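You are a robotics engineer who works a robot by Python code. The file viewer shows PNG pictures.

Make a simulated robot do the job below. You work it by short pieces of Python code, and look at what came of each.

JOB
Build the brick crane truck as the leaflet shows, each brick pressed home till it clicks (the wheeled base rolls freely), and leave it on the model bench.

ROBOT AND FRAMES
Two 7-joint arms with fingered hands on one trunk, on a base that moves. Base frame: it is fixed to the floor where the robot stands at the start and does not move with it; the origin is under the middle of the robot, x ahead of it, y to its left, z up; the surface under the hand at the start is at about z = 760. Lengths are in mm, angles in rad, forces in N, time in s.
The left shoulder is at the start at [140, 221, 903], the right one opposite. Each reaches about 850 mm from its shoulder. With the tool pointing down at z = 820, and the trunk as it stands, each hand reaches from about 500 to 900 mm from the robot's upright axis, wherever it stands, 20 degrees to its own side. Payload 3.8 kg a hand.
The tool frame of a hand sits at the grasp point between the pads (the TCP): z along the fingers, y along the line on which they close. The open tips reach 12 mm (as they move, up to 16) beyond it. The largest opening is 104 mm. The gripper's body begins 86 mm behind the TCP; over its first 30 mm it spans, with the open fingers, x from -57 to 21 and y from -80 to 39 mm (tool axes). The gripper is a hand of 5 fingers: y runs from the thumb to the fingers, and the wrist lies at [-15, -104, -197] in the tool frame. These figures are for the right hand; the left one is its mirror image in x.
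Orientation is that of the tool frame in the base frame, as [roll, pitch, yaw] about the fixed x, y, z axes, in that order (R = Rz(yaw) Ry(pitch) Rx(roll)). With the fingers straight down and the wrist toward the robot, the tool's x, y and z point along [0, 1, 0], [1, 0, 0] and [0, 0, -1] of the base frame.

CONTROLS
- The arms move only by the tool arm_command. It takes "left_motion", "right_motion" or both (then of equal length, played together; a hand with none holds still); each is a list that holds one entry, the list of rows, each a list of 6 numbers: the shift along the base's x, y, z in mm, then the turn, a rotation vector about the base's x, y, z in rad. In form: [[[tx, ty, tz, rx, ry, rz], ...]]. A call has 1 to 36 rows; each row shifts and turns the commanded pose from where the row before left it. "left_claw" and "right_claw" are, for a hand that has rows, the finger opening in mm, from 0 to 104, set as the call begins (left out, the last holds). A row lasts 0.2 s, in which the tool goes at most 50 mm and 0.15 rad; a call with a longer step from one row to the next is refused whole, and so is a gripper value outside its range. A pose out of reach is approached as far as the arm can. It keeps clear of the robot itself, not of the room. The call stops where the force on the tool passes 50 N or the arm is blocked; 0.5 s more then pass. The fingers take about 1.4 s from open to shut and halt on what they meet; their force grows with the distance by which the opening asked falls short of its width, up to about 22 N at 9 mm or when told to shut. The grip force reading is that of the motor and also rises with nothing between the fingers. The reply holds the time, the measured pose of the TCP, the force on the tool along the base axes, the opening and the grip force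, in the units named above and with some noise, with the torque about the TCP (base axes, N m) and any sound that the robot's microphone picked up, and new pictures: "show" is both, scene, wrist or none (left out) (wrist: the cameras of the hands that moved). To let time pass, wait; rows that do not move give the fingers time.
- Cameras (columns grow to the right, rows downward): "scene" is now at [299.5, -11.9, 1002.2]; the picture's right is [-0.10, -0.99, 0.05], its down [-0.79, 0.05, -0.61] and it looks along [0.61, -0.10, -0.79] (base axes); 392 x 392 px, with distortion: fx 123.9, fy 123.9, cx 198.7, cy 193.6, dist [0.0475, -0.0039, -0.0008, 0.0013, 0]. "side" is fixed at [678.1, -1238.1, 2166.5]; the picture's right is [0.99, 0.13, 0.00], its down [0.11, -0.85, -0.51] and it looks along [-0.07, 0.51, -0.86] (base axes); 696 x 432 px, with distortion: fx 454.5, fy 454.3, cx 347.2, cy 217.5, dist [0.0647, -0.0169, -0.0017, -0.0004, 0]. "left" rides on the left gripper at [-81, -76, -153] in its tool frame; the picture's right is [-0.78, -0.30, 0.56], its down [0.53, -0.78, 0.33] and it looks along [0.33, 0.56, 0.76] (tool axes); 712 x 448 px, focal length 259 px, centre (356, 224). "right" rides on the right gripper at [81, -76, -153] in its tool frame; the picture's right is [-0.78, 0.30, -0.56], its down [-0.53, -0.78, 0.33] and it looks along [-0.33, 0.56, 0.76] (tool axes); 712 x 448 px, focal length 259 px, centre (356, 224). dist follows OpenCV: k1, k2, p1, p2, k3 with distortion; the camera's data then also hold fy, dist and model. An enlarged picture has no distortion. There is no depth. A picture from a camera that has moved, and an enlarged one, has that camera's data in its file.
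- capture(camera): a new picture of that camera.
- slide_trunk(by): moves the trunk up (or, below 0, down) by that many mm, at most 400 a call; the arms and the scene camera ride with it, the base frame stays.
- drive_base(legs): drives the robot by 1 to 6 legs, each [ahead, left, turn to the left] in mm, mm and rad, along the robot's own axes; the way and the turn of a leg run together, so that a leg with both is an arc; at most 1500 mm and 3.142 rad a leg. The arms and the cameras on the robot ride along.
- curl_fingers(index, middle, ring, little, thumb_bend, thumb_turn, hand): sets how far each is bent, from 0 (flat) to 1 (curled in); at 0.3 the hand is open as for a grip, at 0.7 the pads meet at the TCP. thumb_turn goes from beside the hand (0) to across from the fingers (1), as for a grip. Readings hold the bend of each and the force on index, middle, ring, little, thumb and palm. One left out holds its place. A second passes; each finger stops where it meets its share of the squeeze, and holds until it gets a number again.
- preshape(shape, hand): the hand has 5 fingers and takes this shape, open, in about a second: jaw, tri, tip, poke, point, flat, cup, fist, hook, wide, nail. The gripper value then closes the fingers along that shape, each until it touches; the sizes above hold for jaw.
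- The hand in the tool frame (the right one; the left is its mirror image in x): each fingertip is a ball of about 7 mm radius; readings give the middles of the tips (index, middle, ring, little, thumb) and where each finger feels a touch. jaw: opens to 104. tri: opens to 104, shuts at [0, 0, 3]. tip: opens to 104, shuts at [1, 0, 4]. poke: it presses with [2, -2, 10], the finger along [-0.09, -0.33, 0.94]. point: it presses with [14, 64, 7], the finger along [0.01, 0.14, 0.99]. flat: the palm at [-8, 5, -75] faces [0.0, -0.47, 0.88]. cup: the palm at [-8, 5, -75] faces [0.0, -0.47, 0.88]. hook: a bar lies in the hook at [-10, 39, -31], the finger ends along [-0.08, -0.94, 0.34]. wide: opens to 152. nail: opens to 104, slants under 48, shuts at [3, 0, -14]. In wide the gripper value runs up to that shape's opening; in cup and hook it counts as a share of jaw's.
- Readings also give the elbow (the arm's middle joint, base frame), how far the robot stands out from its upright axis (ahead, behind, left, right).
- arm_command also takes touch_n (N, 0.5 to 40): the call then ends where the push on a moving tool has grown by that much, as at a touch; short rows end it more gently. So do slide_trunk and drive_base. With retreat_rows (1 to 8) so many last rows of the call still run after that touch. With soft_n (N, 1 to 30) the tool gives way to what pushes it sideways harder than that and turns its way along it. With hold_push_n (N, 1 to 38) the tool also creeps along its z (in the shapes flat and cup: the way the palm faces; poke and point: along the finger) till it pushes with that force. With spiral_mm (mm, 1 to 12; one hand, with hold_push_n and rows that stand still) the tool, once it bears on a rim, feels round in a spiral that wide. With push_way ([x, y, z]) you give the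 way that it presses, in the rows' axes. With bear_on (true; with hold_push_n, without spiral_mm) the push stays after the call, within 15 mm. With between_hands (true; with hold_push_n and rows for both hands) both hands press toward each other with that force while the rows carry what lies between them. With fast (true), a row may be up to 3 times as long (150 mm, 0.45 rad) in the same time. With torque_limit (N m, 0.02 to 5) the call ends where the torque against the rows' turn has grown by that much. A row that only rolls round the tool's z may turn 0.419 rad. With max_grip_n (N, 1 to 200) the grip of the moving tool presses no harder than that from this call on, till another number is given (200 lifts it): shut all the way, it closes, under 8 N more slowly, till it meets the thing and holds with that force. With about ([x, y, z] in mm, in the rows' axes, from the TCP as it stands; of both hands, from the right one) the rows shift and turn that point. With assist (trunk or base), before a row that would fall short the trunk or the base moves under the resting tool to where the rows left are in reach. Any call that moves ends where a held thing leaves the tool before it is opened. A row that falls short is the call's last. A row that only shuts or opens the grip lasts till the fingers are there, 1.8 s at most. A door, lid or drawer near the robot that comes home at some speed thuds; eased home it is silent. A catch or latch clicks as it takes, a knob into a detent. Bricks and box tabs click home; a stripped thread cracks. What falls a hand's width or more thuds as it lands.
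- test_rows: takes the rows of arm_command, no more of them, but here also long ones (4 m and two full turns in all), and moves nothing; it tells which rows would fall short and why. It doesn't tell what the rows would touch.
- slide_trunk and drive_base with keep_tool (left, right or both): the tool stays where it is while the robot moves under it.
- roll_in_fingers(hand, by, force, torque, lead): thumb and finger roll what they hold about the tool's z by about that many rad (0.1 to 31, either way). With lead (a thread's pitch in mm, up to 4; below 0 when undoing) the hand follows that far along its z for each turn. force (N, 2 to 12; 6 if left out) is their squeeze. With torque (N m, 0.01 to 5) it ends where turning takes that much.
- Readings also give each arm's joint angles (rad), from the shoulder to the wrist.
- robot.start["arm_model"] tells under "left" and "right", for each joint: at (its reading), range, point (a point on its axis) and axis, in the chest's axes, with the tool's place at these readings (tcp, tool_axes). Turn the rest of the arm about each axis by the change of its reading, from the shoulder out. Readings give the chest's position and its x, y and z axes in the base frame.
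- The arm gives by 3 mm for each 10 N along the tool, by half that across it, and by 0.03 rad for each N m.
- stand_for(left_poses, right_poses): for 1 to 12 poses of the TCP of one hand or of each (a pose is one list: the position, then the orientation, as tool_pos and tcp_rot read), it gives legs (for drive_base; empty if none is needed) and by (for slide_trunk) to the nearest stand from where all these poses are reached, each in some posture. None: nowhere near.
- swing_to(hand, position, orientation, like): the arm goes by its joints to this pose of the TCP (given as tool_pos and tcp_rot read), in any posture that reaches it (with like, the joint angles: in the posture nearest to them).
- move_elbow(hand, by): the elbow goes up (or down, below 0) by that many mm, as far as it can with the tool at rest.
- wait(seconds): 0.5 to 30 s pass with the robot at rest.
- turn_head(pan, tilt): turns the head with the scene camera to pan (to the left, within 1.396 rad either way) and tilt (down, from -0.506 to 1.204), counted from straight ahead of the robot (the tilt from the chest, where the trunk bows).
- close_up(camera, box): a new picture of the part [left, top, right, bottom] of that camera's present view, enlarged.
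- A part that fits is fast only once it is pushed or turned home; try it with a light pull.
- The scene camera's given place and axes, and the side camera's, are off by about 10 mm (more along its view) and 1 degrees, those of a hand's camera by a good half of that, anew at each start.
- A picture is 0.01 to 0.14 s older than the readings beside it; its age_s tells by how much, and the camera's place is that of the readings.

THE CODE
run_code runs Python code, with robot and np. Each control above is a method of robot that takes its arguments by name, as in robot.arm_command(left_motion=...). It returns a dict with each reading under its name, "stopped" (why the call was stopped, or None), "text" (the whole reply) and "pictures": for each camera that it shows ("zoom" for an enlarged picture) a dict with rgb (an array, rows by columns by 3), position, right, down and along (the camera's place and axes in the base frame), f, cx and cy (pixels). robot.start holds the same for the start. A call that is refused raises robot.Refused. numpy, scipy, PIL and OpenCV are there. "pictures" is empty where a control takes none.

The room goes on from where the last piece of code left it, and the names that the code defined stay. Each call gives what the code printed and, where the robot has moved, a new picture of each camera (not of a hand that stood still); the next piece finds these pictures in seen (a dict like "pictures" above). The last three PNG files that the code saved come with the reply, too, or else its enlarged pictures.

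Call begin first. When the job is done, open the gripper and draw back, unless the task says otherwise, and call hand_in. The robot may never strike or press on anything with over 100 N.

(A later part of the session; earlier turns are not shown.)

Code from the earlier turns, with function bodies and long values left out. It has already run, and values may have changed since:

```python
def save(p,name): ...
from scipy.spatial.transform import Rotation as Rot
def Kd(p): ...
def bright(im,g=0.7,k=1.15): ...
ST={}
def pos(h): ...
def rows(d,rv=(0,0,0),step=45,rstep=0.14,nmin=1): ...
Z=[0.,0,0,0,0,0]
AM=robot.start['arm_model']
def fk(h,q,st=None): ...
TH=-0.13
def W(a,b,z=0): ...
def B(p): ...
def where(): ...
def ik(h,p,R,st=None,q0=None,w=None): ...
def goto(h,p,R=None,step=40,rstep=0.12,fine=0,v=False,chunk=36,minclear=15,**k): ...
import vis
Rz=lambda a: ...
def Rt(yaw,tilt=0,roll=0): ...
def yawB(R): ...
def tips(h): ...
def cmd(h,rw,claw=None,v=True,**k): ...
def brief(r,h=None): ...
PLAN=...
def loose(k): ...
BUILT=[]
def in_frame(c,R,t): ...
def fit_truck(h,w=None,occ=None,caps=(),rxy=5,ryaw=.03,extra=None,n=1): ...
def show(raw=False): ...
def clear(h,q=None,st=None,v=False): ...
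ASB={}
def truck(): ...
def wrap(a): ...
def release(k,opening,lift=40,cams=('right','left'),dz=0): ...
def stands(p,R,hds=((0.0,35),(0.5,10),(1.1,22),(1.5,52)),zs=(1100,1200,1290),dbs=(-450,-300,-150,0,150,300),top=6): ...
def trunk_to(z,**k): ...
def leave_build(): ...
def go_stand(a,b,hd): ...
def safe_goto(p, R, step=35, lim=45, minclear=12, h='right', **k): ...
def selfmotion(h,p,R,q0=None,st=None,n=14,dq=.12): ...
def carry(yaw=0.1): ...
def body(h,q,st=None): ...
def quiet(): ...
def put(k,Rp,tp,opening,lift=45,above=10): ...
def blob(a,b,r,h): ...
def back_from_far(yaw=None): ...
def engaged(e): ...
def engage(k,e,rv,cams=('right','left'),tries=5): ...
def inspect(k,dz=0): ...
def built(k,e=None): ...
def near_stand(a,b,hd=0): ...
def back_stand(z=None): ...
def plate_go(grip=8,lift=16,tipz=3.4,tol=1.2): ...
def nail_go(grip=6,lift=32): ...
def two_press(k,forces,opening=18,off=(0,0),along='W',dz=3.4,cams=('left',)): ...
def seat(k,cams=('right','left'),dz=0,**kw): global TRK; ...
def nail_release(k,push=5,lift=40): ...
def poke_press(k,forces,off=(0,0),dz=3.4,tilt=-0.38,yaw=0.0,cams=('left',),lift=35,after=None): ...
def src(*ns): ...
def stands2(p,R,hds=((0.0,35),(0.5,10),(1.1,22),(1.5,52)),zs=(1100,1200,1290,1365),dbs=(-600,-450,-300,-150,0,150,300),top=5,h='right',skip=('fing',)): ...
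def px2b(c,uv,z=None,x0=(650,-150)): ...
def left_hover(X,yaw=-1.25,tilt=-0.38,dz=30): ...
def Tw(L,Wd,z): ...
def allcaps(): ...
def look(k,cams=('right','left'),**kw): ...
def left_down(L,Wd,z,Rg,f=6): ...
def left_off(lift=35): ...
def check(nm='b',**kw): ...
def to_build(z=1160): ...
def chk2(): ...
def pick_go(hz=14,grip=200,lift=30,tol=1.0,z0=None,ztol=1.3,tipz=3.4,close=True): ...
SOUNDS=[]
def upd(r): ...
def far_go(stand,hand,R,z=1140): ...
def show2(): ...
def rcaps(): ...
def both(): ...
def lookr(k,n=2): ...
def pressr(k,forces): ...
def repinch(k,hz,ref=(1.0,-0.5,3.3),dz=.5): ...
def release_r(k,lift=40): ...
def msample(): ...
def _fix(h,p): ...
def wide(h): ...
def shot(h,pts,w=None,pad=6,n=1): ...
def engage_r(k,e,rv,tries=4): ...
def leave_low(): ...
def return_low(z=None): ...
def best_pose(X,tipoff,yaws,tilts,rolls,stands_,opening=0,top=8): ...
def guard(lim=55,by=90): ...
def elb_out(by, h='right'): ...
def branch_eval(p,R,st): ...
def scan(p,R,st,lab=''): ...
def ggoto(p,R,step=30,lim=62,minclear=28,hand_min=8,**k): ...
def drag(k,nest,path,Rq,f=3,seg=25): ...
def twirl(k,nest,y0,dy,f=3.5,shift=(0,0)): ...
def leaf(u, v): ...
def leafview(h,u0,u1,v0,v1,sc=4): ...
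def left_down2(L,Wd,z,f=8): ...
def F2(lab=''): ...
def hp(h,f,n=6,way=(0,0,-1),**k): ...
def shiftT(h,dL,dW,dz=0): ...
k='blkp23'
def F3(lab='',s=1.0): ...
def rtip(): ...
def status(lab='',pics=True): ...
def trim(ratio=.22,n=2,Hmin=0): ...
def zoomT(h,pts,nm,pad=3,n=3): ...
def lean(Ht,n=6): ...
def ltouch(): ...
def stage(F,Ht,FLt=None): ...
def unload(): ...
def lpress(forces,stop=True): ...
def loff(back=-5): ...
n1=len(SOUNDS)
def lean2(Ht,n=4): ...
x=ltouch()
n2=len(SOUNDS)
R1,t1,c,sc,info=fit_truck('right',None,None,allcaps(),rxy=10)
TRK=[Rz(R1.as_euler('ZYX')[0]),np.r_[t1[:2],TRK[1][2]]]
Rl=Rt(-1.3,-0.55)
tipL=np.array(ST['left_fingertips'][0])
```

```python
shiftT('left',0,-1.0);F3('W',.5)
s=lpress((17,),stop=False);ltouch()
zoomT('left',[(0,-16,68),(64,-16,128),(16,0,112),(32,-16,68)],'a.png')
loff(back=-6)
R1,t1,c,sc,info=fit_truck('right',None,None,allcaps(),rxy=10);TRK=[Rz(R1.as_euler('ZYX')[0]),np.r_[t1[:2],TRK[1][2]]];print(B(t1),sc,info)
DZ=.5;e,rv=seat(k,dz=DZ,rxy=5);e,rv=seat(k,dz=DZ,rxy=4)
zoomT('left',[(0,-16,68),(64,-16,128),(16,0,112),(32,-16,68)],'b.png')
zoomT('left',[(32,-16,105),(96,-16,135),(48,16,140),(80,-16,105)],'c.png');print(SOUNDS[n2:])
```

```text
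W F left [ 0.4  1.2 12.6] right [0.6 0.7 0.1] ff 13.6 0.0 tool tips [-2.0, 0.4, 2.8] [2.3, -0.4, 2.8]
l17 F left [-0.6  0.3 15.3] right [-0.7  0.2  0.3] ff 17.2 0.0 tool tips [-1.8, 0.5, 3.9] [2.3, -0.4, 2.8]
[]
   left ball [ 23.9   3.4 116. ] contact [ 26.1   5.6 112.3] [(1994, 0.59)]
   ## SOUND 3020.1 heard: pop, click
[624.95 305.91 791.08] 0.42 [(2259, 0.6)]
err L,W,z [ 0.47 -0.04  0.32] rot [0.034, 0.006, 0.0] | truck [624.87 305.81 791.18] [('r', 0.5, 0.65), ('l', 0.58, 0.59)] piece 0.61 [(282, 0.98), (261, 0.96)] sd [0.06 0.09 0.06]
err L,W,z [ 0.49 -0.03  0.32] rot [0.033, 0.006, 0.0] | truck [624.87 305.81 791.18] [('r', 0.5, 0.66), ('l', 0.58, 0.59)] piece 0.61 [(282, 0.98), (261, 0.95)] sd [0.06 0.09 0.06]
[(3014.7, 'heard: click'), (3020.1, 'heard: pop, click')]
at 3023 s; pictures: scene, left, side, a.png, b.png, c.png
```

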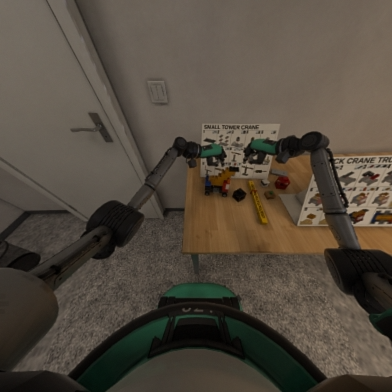

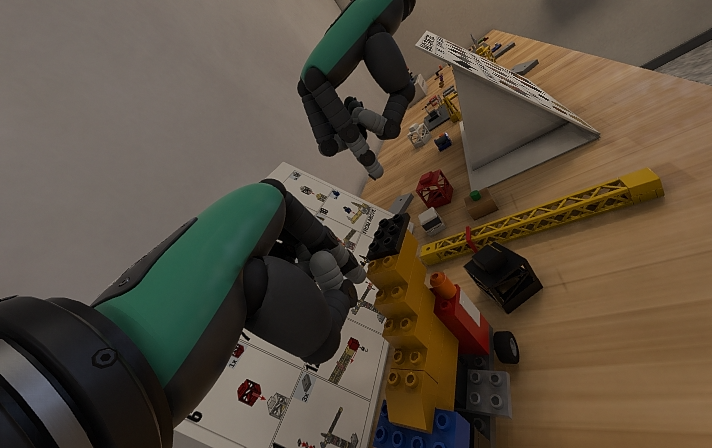

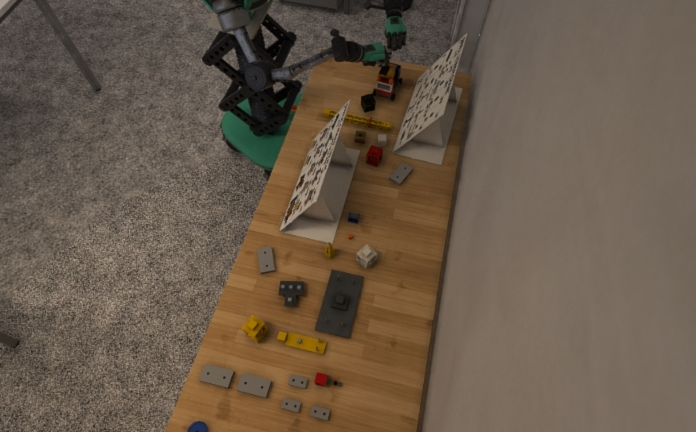

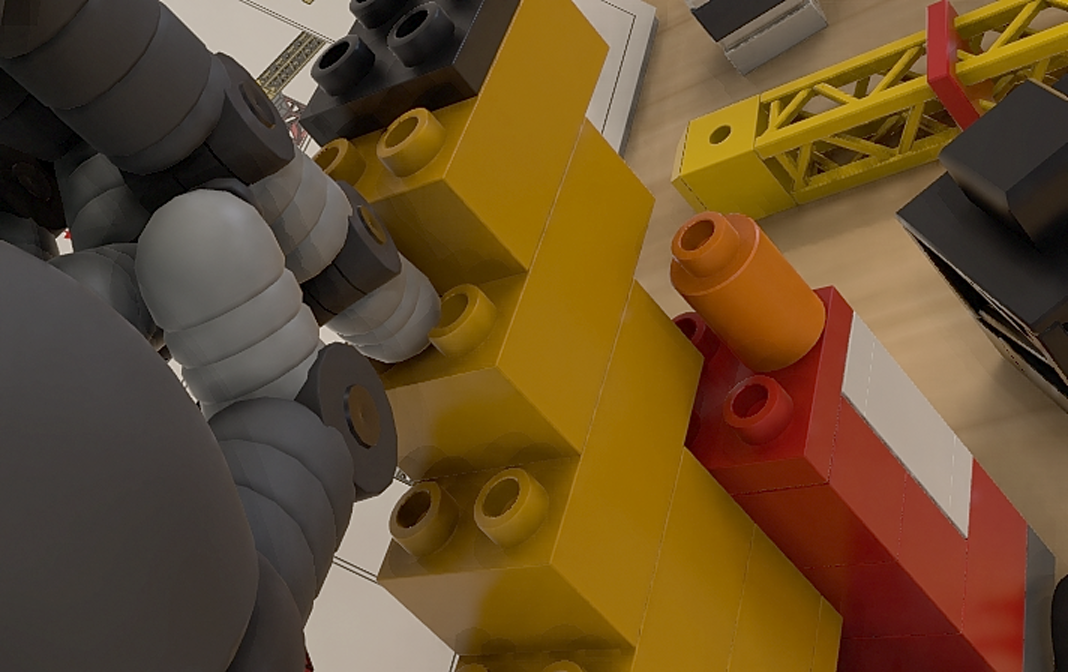

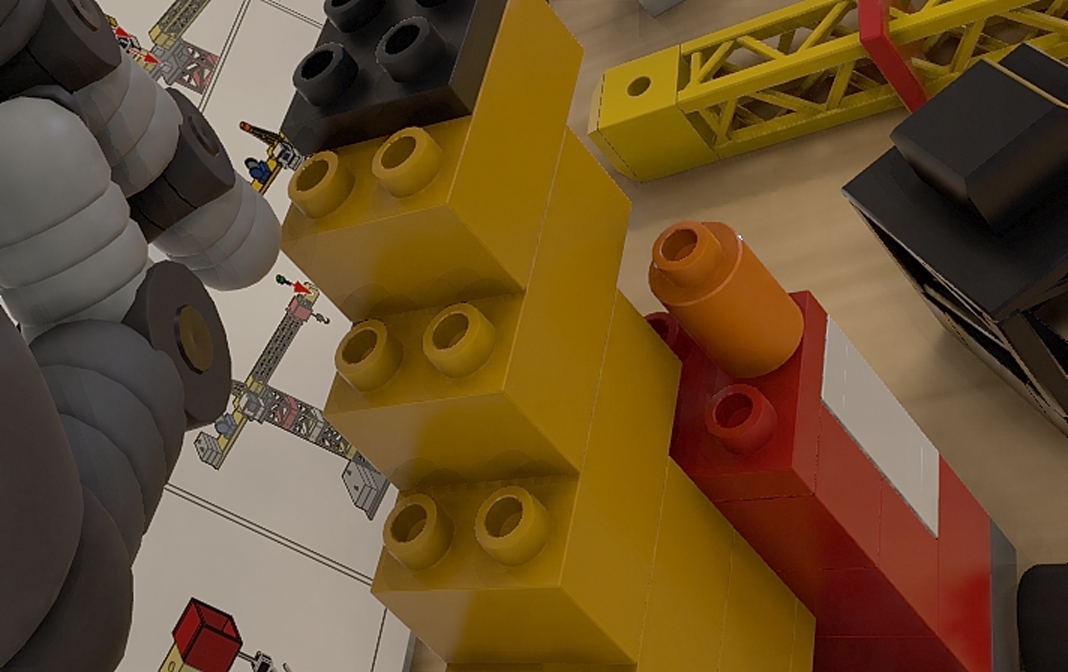

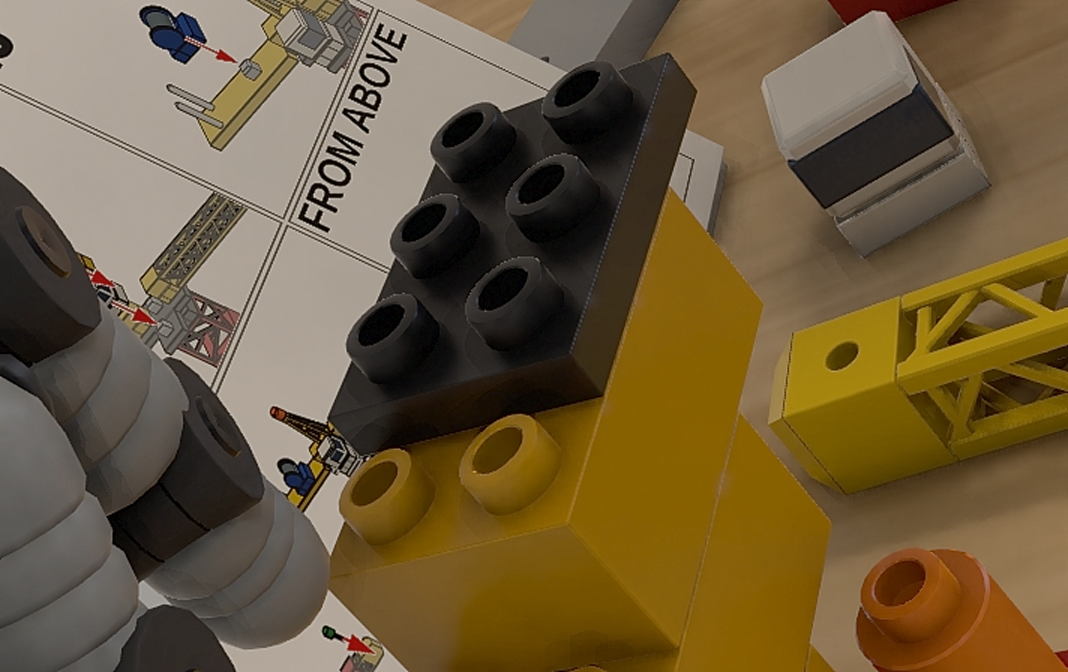

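```python
def Rpinch(beta,phi=0):
    zt=np.array([-np.cos(beta),0,-np.sin(beta)]);yt=np.array([np.sin(beta),0,-np.cos(beta)])
    return TRK[0]*Rz(phi)*Rot.from_matrix(np.c_[np.cross(yt,zt),yt,zt])
rg=np.array(AM['right']['range'])
print(where(),ST['chest position'],B(ST['right_elbow']),ST['right_joint angles'])
for lab,p in (('pinch',Tw(74,0,123)),('pre',Tw(120,0,131)),('high',Tw(130,-30,215))):
  for phi in (0,-.3):
    R=Rpinch(.18,phi);print(lab,phi,B(p).round(0),'wrist',B(p+R.apply([-15,-104,-197])).round(0))
    seenq=[]
    for q0 in (ST['right_joint angles'],[.7,.4,-.2,1.4,2.0,-1.2,-1.],[.7,.4,-.2,1.4,-1.,1.2,1.],[.7,.4,-.2,1.4,1.5,-1.4,-2.4],[.7,.4,-.2,1.4,-1.5,1.4,.8]):
        q,er=ik('right',p,R,None,q0=q0)
        if er<1.5 and not any(np.abs(q-s).max()<.3 for s in seenq):
            seenq.append(q);print('   ',np.round(q,2),'margin %.2f'%min((q-rg[:,0]).min(),(rg[:,1]-q).min()),clear('right',q,v=True),B(fk('right',q)[0][3]).round(0))
```

```text
[  0.34 412.42  -0.01] [57.0, 406.0, 1178.1] [192.77  45.17 964.9 ] [0.635, 0.518, -0.112, 1.679, 1.086, -1.211, -0.476]
pinch 0 [616. 232. 916.] wrist [ 580.   60. 1053.]
    [ 0.9   0.16  0.17  1.05  0.76 -1.86  1.68] margin 0.15 {'upper': 146, 'elbow': 121, 'fore': 62, 'wrist': 44, 'palm': 60, 'cam': 116, 'fing': 51} [266. 137. 992.]
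    [ 1.13  0.69 -0.92  1.05  1.79 -1.36  1.82] margin 0.64 {'upper': 217, 'elbow': 192, 'fore': 55, 'wrist': 44, 'palm': 60, 'cam': 116, 'fing': 51} [ 254.   18. 1063.]
    [ 1.06  0.64 -0.76  1.05 -1.47  1.43 -1.31] margin 0.58 {'upper': 202, 'elbow': 177, 'fore': 55, 'wrist': 44, 'palm': 60, 'cam': 116, 'fing': 51} [ 252.   28. 1048.]
    [ 1.79  0.7  -2.2   1.05 -0.35  1.02 -1.63] margin 0.37 {'upper': 266, 'elbow': 241, 'fore': 58, 'wrist': 44, 'palm': 60, 'cam': 116, 'fing': 51} [ 280.   17. 1181.]
pinch -0.3 [616. 232. 916.] wrist [ 531.   78. 1053.]
    [ 0.73  0.01  0.31  1.38  0.58 -1.81  1.91] margin 0.20 {'upper': 268, 'elbow': 81, 'fore': 78, 'wrist': 60, 'palm': 73, 'cam': 96, 'fing': 51} [233. 176. 952.]
    [ 1.07  0.88 -1.01  1.38  1.76 -1.05  2.22] margin 0.78 {'upper': 260, 'elbow': 197, 'fore': 78, 'wrist': 60, 'palm': 73, 'cam': 96, 'fing': 51} [ 217.  -21. 1068.]
    [ 0.88  0.76 -0.68  1.38 -1.6   1.2  -0.9 ] margin 0.80 {'upper': 247, 'elbow': 222, 'fore': 78, 'wrist': 60, 'palm': 73, 'cam': 96, 'fing': 51} [ 212.   -1. 1028.]
pre 0 [611. 187. 924.] wrist [ 575.   15. 1061.]
    [ 0.92  0.28  0.12  1.01  0.88 -1.87  1.65] margin 0.14 {'upper': 156, 'elbow': 131, 'fore': 23, 'wrist': 5, 'palm': 21, 'cam': 81, 'fing': 59} [ 263.  103. 1001.]
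    [ 1.09  0.72 -0.79  1.01  1.75 -1.46  1.76] margin 0.54 {'upper': 216, 'elbow': 191, 'fore': 19, 'wrist': 5, 'palm': 21, 'cam': 81, 'fing': 59} [ 245.    9. 1061.]
    [ 1.05  0.69 -0.69  1.01 -1.47  1.51 -1.38] margin 0.50 {'upper': 207, 'elbow': 182, 'fore': 19, 'wrist': 5, 'palm': 21, 'cam': 81, 'fing': 59} [ 245.   16. 1052.]
    [ 1.8   0.76 -2.21  1.01 -0.35  1.11 -1.69] margin 0.36 {'upper': 274, 'elbow': 249, 'fore': 23, 'wrist': 5, 'palm': 21, 'cam': 81, 'fing': 59} [ 269.    3. 1183.]
pre -0.3 [611. 187. 924.] wrist [ 525.   33. 1061.]
    [ 0.79  0.    0.46  1.36  0.5  -1.9   1.79] margin 0.10 {'upper': 117, 'elbow': 92, 'fore': 39, 'wrist': 21, 'palm': 37, 'cam': 55, 'fing': 60} [245. 173. 962.]
    [ 0.99  0.92 -0.87  1.36  1.77 -1.14  2.14] margin 0.86 {'upper': 271, 'elbow': 246, 'fore': 39, 'wrist': 21, 'palm': 37, 'cam': 55, 'fing': 60} [ 202.  -32. 1065.]
    [ 0.84  0.81 -0.58  1.36 -1.56  1.28 -0.99] margin 0.73 {'upper': 257, 'elbow': 232, 'fore': 39, 'wrist': 21, 'palm': 37, 'cam': 55, 'fing': 60} [ 200.  -13. 1031.]
high 0 [ 580.  180. 1008.] wrist [ 544.    8. 1145.]
    [ 0.9   0.44 -0.    1.27  1.18 -1.96  1.92] margin 0.05 {'upper': 163, 'elbow': 138, 'fore': 78, 'wrist': 64, 'palm': 62, 'cam': 107, 'fing': 132} [ 249.   62. 1009.]
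    [ 1.1   0.87 -0.71  1.27  1.8  -1.55  1.95] margin 0.45 {'upper': 262, 'elbow': 210, 'fore': 81, 'wrist': 64, 'palm': 62, 'cam': 107, 'fing': 132} [ 222.  -23. 1081.]
    [ 1.    0.76 -0.47  1.27 -1.51  1.67 -1.17] margin 0.34 {'upper': 246, 'elbow': 184, 'fore': 80, 'wrist': 64, 'palm': 62, 'cam': 107, 'fing': 132} [ 227.   -5. 1054.]
high -0.3 [ 580.  180. 1008.] wrist [ 494.   26. 1145.]
    [ 0.74  0.27  0.21  1.57  0.92 -1.96  2.15] margin 0.05 {'upper': 236, 'elbow': 95, 'fore': 102, 'wrist': 84, 'palm': 81, 'cam': 77, 'fing': 136} [230. 103. 965.]
    [ 0.96  1.02 -0.68  1.57  1.75 -1.29  2.31] margin 0.70 {'upper': 297, 'elbow': 272, 'fore': 102, 'wrist': 84, 'palm': 81, 'cam': 77, 'fing': 136} [ 181.  -52. 1080.]
    [ 0.81  0.88 -0.4   1.57 -1.56  1.44 -0.82] margin 0.57 {'upper': 274, 'elbow': 249, 'fore': 102, 'wrist': 84, 'palm': 81, 'cam': 77, 'fing': 136} [ 187.  -30. 1042.]
at 3023 s; pictures: none, as the robot has not moved
```

```python
built('blkp23',np.array([0,0,.3]))
def piecefit(keys,cams=('right','left'),n=2):
    global TRK
    caps=allcaps();C=[]
    for h in cams:
        w=wide(h);R1,t1,c,sc,info=fit_truck(h,w,None,caps,rxy=5,n=1);C.append((h,w,R1,t1))
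    R0,t0=C[0][2:];capT=[(R0.inv().apply(c-t0),r) for c,r in caps];out={}
    for k in keys:
        pp=loose(k);cz=[]
        for h,w,R1,t1 in C:
            c=shot(h,R1.apply(vis.corners(pp)+PLAN[k]['c'])+t1,w,pad=8,n=n)
            if c is not None: cz.append(in_frame(c,R1,t1))
        occ=[([ASB[x] for x in BUILT if x!=k],Rot.identity(),np.zeros(3))]
        Ra,ta=Rot.identity(),ASB[k]['c'].copy()
        R,t,info,sd=vis.fit(cz,pp,Ra,ta,sig=(2,2,2,.05,.05,.05),occ=occ,caps=capT,prior=(Ra,ta),rngs=(1.4,1.2,1.,.8,.6,.5))
        out[k]=(t-PLAN[k]['c'],R.as_rotvec());print('%7s'%k,(t-PLAN[k]['c']).round(2),R.as_rotvec().round(3).tolist(),info)
    return out
o=piecefit(['blkp23','y23d','y23c','y23b','y23a','slope','blue','redp'])
Rl=Rt(-1.35,-0.42);tipL=np.array(ST['left_fingertips'][0])
goto('left',Tw(-16,0,145)-Rl.apply(tipL),Rl,step=12);goto('left',Tw(-17,0,102)-Rl.apply(tipL),Rl,step=10,v=True);cmd('left',[Z]*2,v=False)
left_down2(-17,0.,77.)
hp('left',3.5,n=5);F3('l',.5);ltouch()
```

```text
blkp23 [ 0.21 -0.09  0.45] [0.033, 0.006, 0.001] [(282, 0.96), (263, 0.92)]
   y23d [ 0.21 -0.04  0.24] [0.002, -0.003, 0.005] [(146, 0.9), (144, 0.92)]
   y23c [ 0.05 -0.08  0.28] [0.004, -0.0, 0.013] [(117, 0.94), (160, 0.89)]
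   y23b [-0.03 -0.17  0.23] [0.004, 0.004, 0.0] [(101, 0.95), (163, 0.96)]
   y23a [-0.14 -0.14  0.26] [0.002, 0.006, -0.0] [(93, 0.96), (141, 0.94)]
  slope [-0.01  0.    0.41] [0.004, 0.002, -0.004] [(141, 0.85), (159, 0.8)]
   blue [-0.   -0.04  0.46] [0.002, 0.001, -0.002] [(247, 0.94), (220, 0.8)]
   redp [-0.36  0.17  0.16] [-0.006, 0.001, 0.004] [(154, 0.96), (95, 0.94)]
left at [629.56 325.16 896.5 ] err 1.20 0.0064 clear 116 q [1.066, 0.003, -0.545, 0.812, 1.375, -1.112, -1.15]
truck by left [626.16 306.99 791.65] 0.48 [(2576, 0.53)] move [  0.55   1.44 -16.44]
left tip off [-0.34  2.01 -9.36] 0.49 [(2438, 0.54)]
left t 3030.9 B [630.68 326.61 870.8 ] F [-0.5, -1.3, 1.2] M [-0.01, -0.01, 0.01] open 0.0 ff [1.6, 0.1, 0.0, 0.0, 0.1, 0.1] stop: stopped in row 10 (left hand): the force on the tool changed by as much as was asked; the commanded pose now lies on the row's line, as far along as the tool got
tip in truck [-15.    2.4  77. ] [624.98 309.29 791.18] [(2384, 0.55)]
l F left [-0.5 -1.4  2.8] right [-0.4 -0.1  0.5] ff 3.3 0.0 tool tips [-2.2, 1.1, 3.3] [2.3, -0.4, 2.8]
   left ball [-14.6   0.4  74.7] contact [-14.8   1.5  70.4] [(2336, 0.53)]
at 3033 s; pictures: scene, left, side, 5558_zoom.png, 5562_zoom.png, 5566_zoom.png
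```

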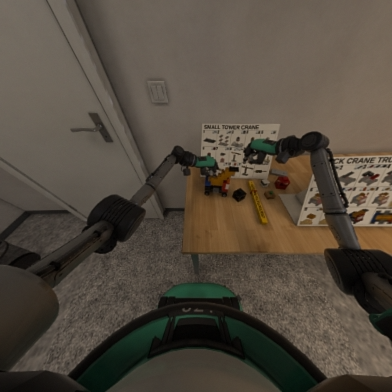

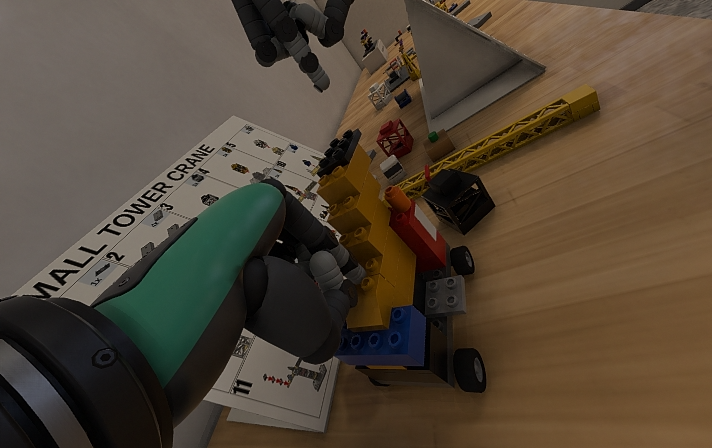

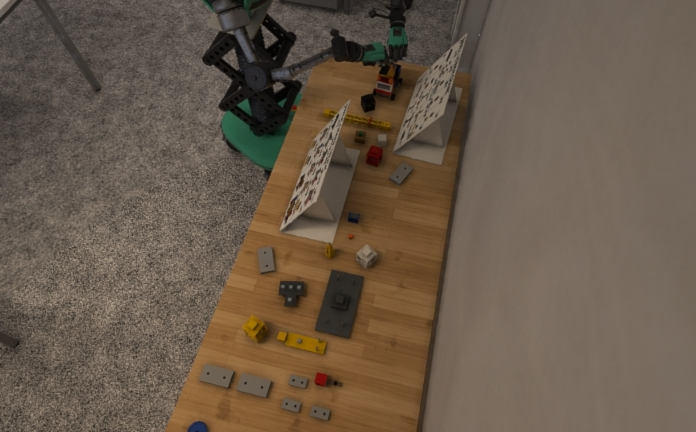

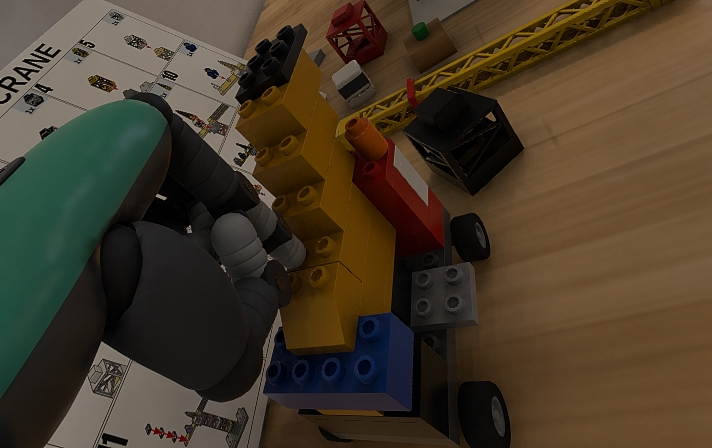

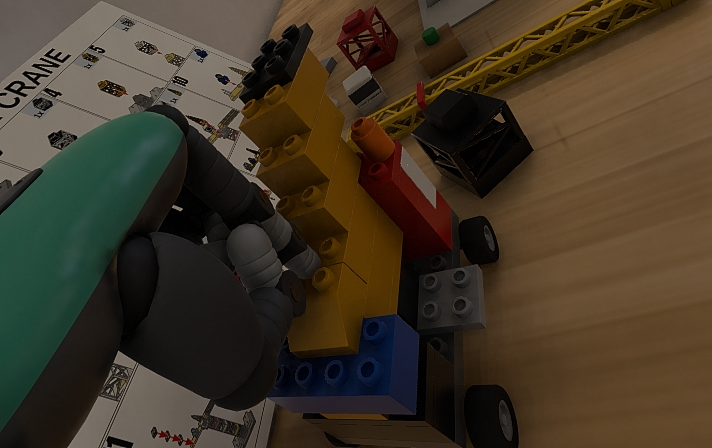

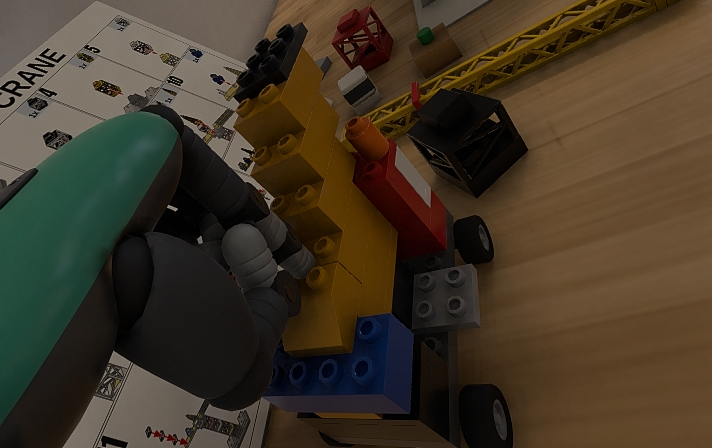

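```python
n3=len(SOUNDS)
shiftT('left',0,-.5)
s=lpress((8,14,21),stop=False);upd(robot.wait(seconds=1))
hp('left',12,n=4);hp('left',6,n=4);hp('left',3,n=5);FL,FR=F3('light',.5)
for i in range(5):
    r=cmd('left',rows(TRK[0].apply([-10,np.clip(FL[1]*.4,-.8,.8),0]),step=2.5),hold_push_n=3,push_way=[0,0,-1],v=False)
    FL=TRK[0].inv().apply(r['left_wrist_force']);print(FL.round(1),B(pos('left')).round(1))
    if r['stopped']: brief(r,'left');break
cmd('left',[Z]*3,hold_push_n=3,push_way=[0,0,-1],v=False)
loff(back=-3)
TRK=[TRK[0],TRK[1]+TRK[0].apply([-50,0,0])]
R1,t1,c,sc,info=fit_truck('left',None,None,allcaps(),rxy=12,ryaw=.06);TRK=[Rz(R1.as_euler('ZYX')[0]),np.r_[t1[:2],TRK[1][2]]];print(B(t1),yawB(R1),sc,info)
both();print(SOUNDS[n3:])
```

```text
l8 F left [-0.2 -1.3  8. ] right [-0.4 -0.4  0.4] ff 8.5 0.1 tool tips [-2.3, 2.0, 2.8] [2.3, -0.4, 2.8]
l14 F left [ 1.1 -3.4 14.4] right [-0.7  0.1 -1.2] ff 15.1 0.0 tool tips [-2.8, 2.5, 4.0] [2.3, -0.4, 2.8]
  W F left [ 0.5 -0.3 11.6] right [-0.1  0.1  0. ] ff 12.8 0.0 tool tips [-1.7, 3.9, 3.9] [2.3, -0.4, 2.8]
l21 F left [-0.1 -1.4 20.6] right [-0.6  0.3  0.1] ff 21.9 0.0 tool tips [-1.7, 3.9, 3.9] [2.3, -0.4, 2.8]
[]
light F left [-0.2 -0.4  3.2] right [-1.2  0.4 -0.1] ff 3.8 0.0 tool tips [-1.9, 3.4, 3.6] [2.3, -0.4, 2.8]
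[0.1 0.8 2.4] [630.4 336.5 869.8]
[ 0.5 -1.   2.8] [632.2 347.1 869.3]
[-0.5  0.4  3. ] [632.  356.6 869.3]
[ 0.6 -0.5  3.5] [634.1 365.8 869.6]
[-0.4  0.2  4.3] [634.5 376.8 869.4]
[631.58 358.2  792.6 ] -1.688233875883923 0.55 [(2582, 0.53)]
[('right', [631.0, 355.5, 791.0], -1.6904, 0.64), ('left', [631.6, 358.2, 792.6], -1.6882, 0.53)] [603.3 199.6 973.5] [603.3 199.6 973.5] [0.635, 0.518, -0.112, 1.679, 1.086, -1.211, -0.478]
[]
at 3059 s; pictures: scene, left, side, 5591_zoom.png, 5593_zoom.png, 5595_zoom.png
```

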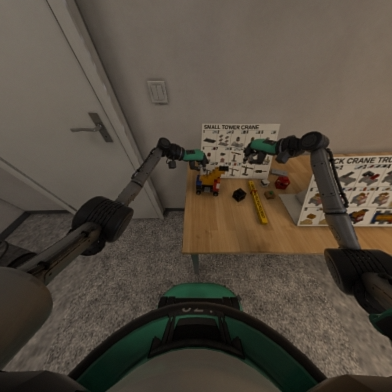

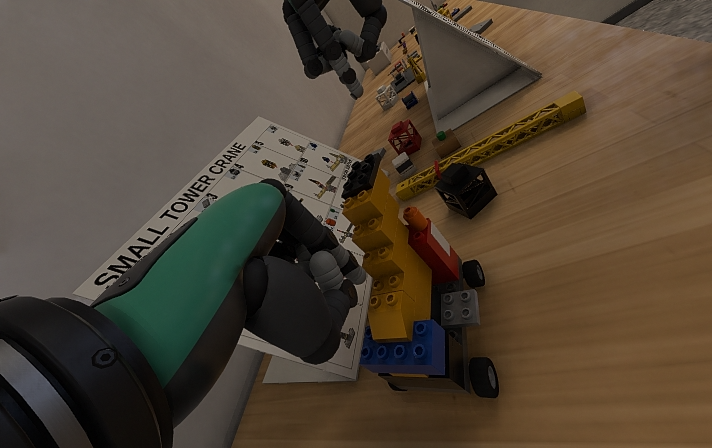

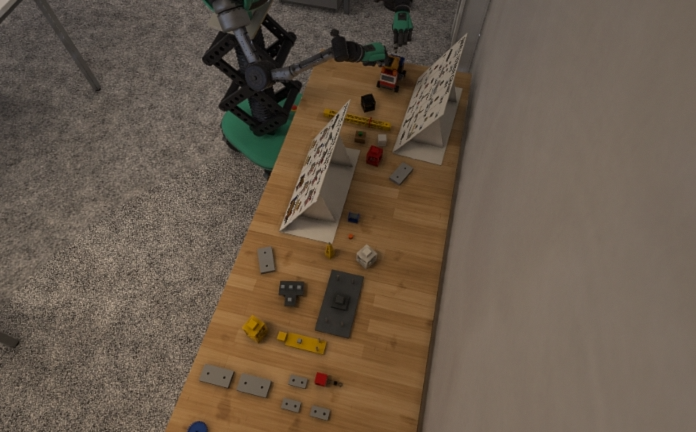

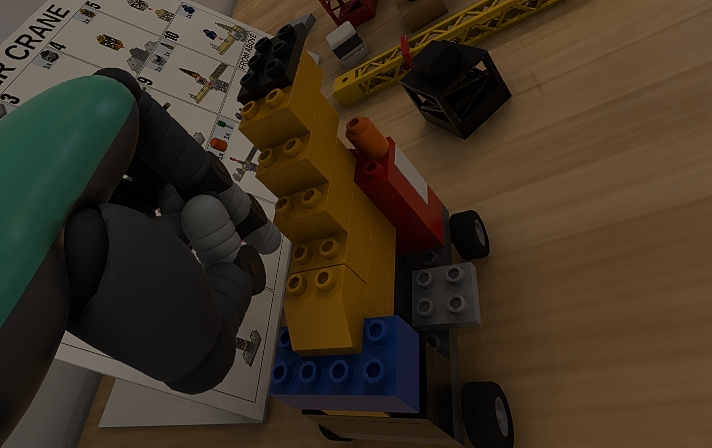

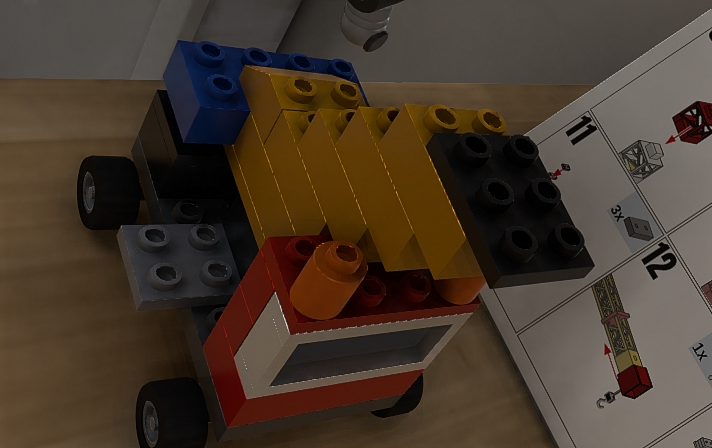

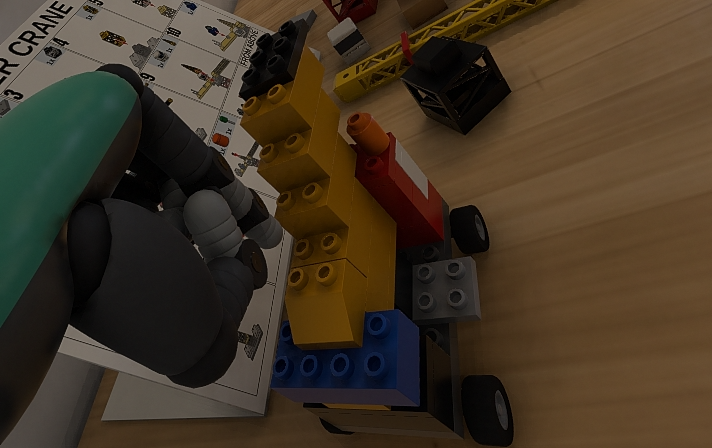

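```python
TRK=[Rz(TH-1.690),np.r_[W(631,356.5,0)[:2],TRK[1][2]]]
goto('left',pos('left')+[0,0,30]+W(-10,20,0),None,step=15)
goto('left',W(520,450,930),Rt(-0.9,-0.55),step=25,chunk=3)
goto('left',W(500,420,915),Rt(-0.6,-0.75),step=25,chunk=3,v=True)
from scipy.spatial import cKDTree
def tclear(h,q=None):
    q=ST[h+'_joint angles'] if q is None else q
    P=TRK[0].apply(np.concatenate([vis.corners([ASB[x]]) for x in BUILT]))+TRK[1];T=cKDTree(P)
    return int(min(T.query(p)[0].min()-r for p,r in body(h,q).values()))
q0=np.array(ST['right_joint angles'])
RP=Rpinch(.18)
qa,er=ik('right',W(540,170,1040),Rt(0.7,-.5),None,q0=q0);print(qa,er)
qb,er=ik('right',Tw(150,-60,225),RP,None,q0=[1.1,.87,-.71,1.27,1.8,-1.55,1.95]);print(qb,er)
for a_,b_ in ((q0,qa),(qa,qb)):
    for u in np.linspace(0,1,9):
        q=a_+(b_-a_)*u;P,t,Rm=fk('right',q);print(round(u,2),B(t).round(0),clear('right',q),tclear('right',q),B(P[5]).round(0))
for L in (150,120,100,74):
    q,er=ik('right',Tw(L,0,123+(L-74)*.1),RP,None,q0=qb);print(L,np.round(q,2),er,clear('right',q,v=True))
w=wide('left');save(bright(w.rgb.astype(np.uint8)),'a.png')
```

```text
left at [500.15 419.38 916.3 ] err 1.45 0.0021 clear 140 q [0.037, 0.202, -0.342, 2.135, 0.45, -0.613, -0.253]
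[ 0.46  0.58  0.14  1.96  1.22 -1.29 -0.43] 0.0002689114748211692
[ 1.04  0.92 -0.7   1.48  1.82 -1.49  2.08] 0.0002766643228968989
0.0 [604. 200. 975.] 101 55 [ 484.   78. 1120.]
0.12 [597. 196. 984.] 104 65 [ 475.   72. 1125.]
0.25 [590. 192. 992.] 108 75 [ 466.   67. 1130.]
0.38 [ 582.  188. 1000.] 113 85 [ 457.   61. 1136.]
0.5 [ 574.  184. 1009.] 119 96 [ 448.   56. 1141.]
0.62 [ 566.  180. 1017.] 125 107 [ 438.   51. 1147.]
0.75 [ 558.  177. 1025.] 132 118 [ 428.   46. 1152.]
0.88 [ 549.  173. 1032.] 136 129 [ 418.   42. 1158.]
1.0 [ 540.  170. 1040.] 141 140 [ 407.   39. 1163.]
0.0 [ 540.  170. 1040.] 141 140 [ 407.   39. 1163.]
0.12 [ 534.  201. 1039.] 144 126 [ 427.   51. 1166.]
0.25 [ 527.  225. 1040.] 140 118 [ 445.   61. 1167.]
0.38 [ 524.  242. 1040.] 135 116 [ 462.   68. 1167.]
0.5 [ 524.  251. 1041.] 130 112 [ 476.   72. 1166.]
0.62 [ 528.  253. 1039.] 124 108 [ 489.   71. 1164.]
0.75 [ 535.  247. 1035.] 115 103 [ 501.   66. 1161.]
0.88 [ 544.  235. 1027.] 105 95 [ 510.   57. 1158.]
1.0 [ 554.  215. 1017.] 92 90 [ 518.   42. 1156.]
150 [ 1.08  0.7  -0.79  1.04  1.72 -1.44  1.8 ] 0.000751148052810518 {'upper': 212, 'elbow': 187, 'fore': 35, 'wrist': 23, 'palm': 39, 'cam': 97, 'fing': 58}
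120 [ 1.08  0.66 -0.81  1.06  1.7  -1.41  1.85] 0.0006741018980867388 {'upper': 208, 'elbow': 183, 'fore': 61, 'wrist': 50, 'palm': 66, 'cam': 122, 'fing': 55}
100 [ 1.09  0.63 -0.82  1.07  1.69 -1.38  1.88] 0.00063986056535266 {'upper': 206, 'elbow': 181, 'fore': 77, 'wrist': 69, 'palm': 74, 'cam': 125, 'fing': 54}
74 [ 1.09  0.59 -0.84  1.08  1.67 -1.35  1.92] 0.0006135057040216983 {'upper': 203, 'elbow': 178, 'fore': 98, 'wrist': 94, 'palm': 72, 'cam': 121, 'fing': 55}
at 3063 s; pictures: scene, left, side, a.png
```

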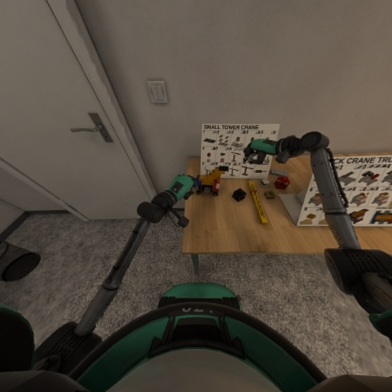

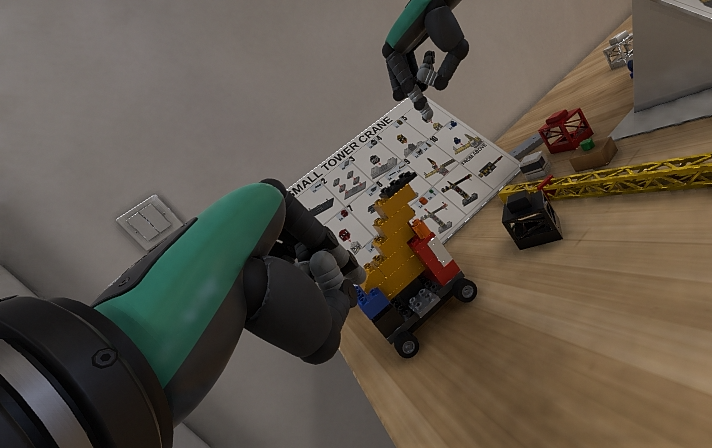

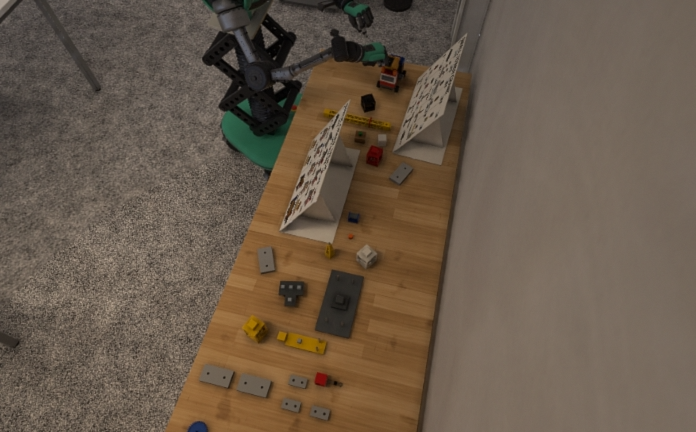

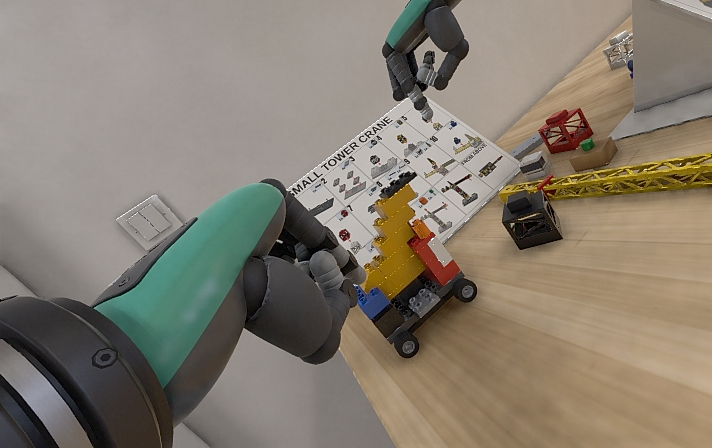

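```python
def jpath(h,qa_,qb_,n):
    for u in np.linspace(0,1,n+1)[1:]:
        q=qa_+(qb_-qa_)*u;P,t,Rm=fk(h,q)
        goto(h,t,Rot.from_matrix(Rm),step=25,rstep=.11)
        c=clear(h);tc=tclear(h)
        if c<45 or tc<40: print(B(pos(h)),clear(h,v=True),tc,ST[h+'_joint angles']);raise RuntimeError('clear')
    print(B(pos(h)),ST[h+'_joint angles'],clear(h),tclear(h))
jpath('right',np.array(ST['right_joint angles']),qa,2)
upd(robot.preshape(shape='tri',hand='right'));cmd('right',[Z],claw=52,max_grip_n=200,v=False)
jpath('right',np.array(ST['right_joint angles']),qb,10)
print(ST['right_fingertips'],B(ST['right_elbow']))
```

```text
[ 539.51  170.78 1037.7 ] [0.456, 0.611, 0.127, 1.969, 1.232, -1.26, -0.412] 143 141
[ 552.72  215.57 1017.9 ] [0.829, 0.614, -0.206, 1.482, 1.447, -1.794, 2.1] 93 76
[[9.6, 33.0, 3.8], [-8.8, 32.9, 4.3], [-25.1, -6.5, -55.0], [-37.4, -8.2, -62.1], [0.3, -34.6, 3.4]] [ 222.66   22.55 1012.2 ]
at 3078 s; pictures: scene, right, side
```

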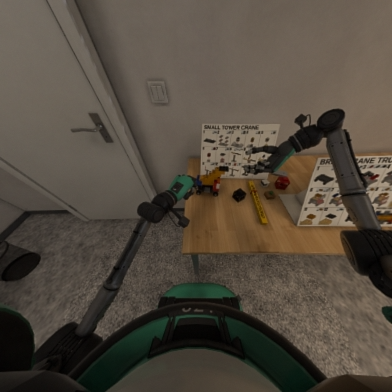

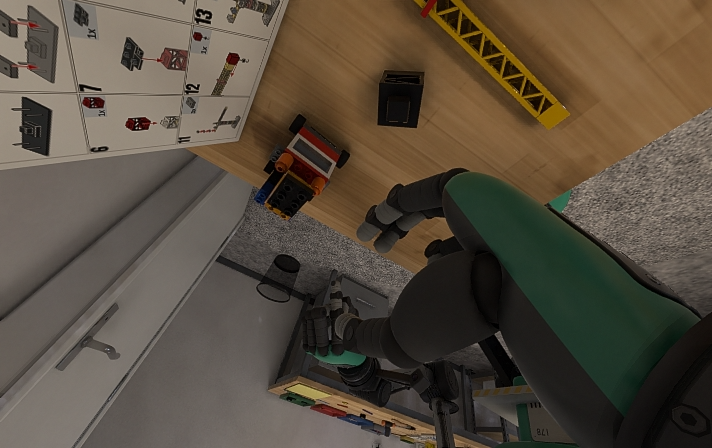

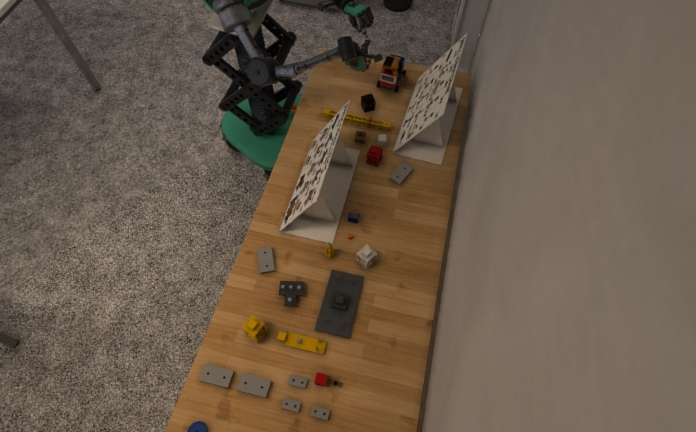

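```python
elb_out(50)
RP=Rpinch(.18)
ggoto(Tw(128,0,200),RP,step=20,lim=30,minclear=20,hand_min=20)
ggoto(Tw(122,0,130),RP,step=15,lim=30,minclear=20,hand_min=20);cmd('right',[Z]*2,v=False)
def tipsT():
    R1,t1,c,sc,info=fit_truck('right',None,None,allcaps(),rxy=6);X=R1.inv().apply(tips('right')-t1)
    print('index',X[0].round(1),'middle',X[1].round(1),'thumb',X[4].round(1),B(t1).round(1),round(yawB(R1),3),sc,info);return X,c,R1,t1
X,c,R1,t1=tipsT();save(vis.draw(c,[(truck(),R1,t1)],caps=allcaps()),'a.png')
zoomT('right',[(32,16,105),(96,16,135),(48,16,140),(80,-16,105)],'b.png')
zoomT('left',[(32,-16,85),(140,-16,165),(48,16,140),(140,-16,85)],'c.png')
```

```text
None [0.977, 0.874, -0.59, 1.482, 1.754, -1.539, 2.089] [ 210.62  -23.49 1062.4 ] 93
at [617.38 229.37 992.2 ] {'upper': 224, 'elbow': 199, 'fore': 88, 'wrist': 82, 'palm': 96, 'cam': 145, 'fing': 117} [1.133, 0.658, -0.674, 1.124, 1.641, -1.553, 1.953] [ 261.   24. 1066.]
at [617.35 235.72 922.4 ] {'upper': 199, 'elbow': 174, 'fore': 62, 'wrist': 51, 'palm': 67, 'cam': 122, 'fing': 47} [1.04, 0.614, -0.688, 1.059, 1.604, -1.464, 1.854] [ 253.   33. 1042.]
index [123.9   9.8  95.7] middle [123.3  -8.6  95.7] thumb [111.9   0.7 162.2] [631.5 356.1 793.4] -1.689 0.46 [(1859, 0.54)]
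at 3086 s; pictures: scene, right, side, a.png, b.png, c.png
```

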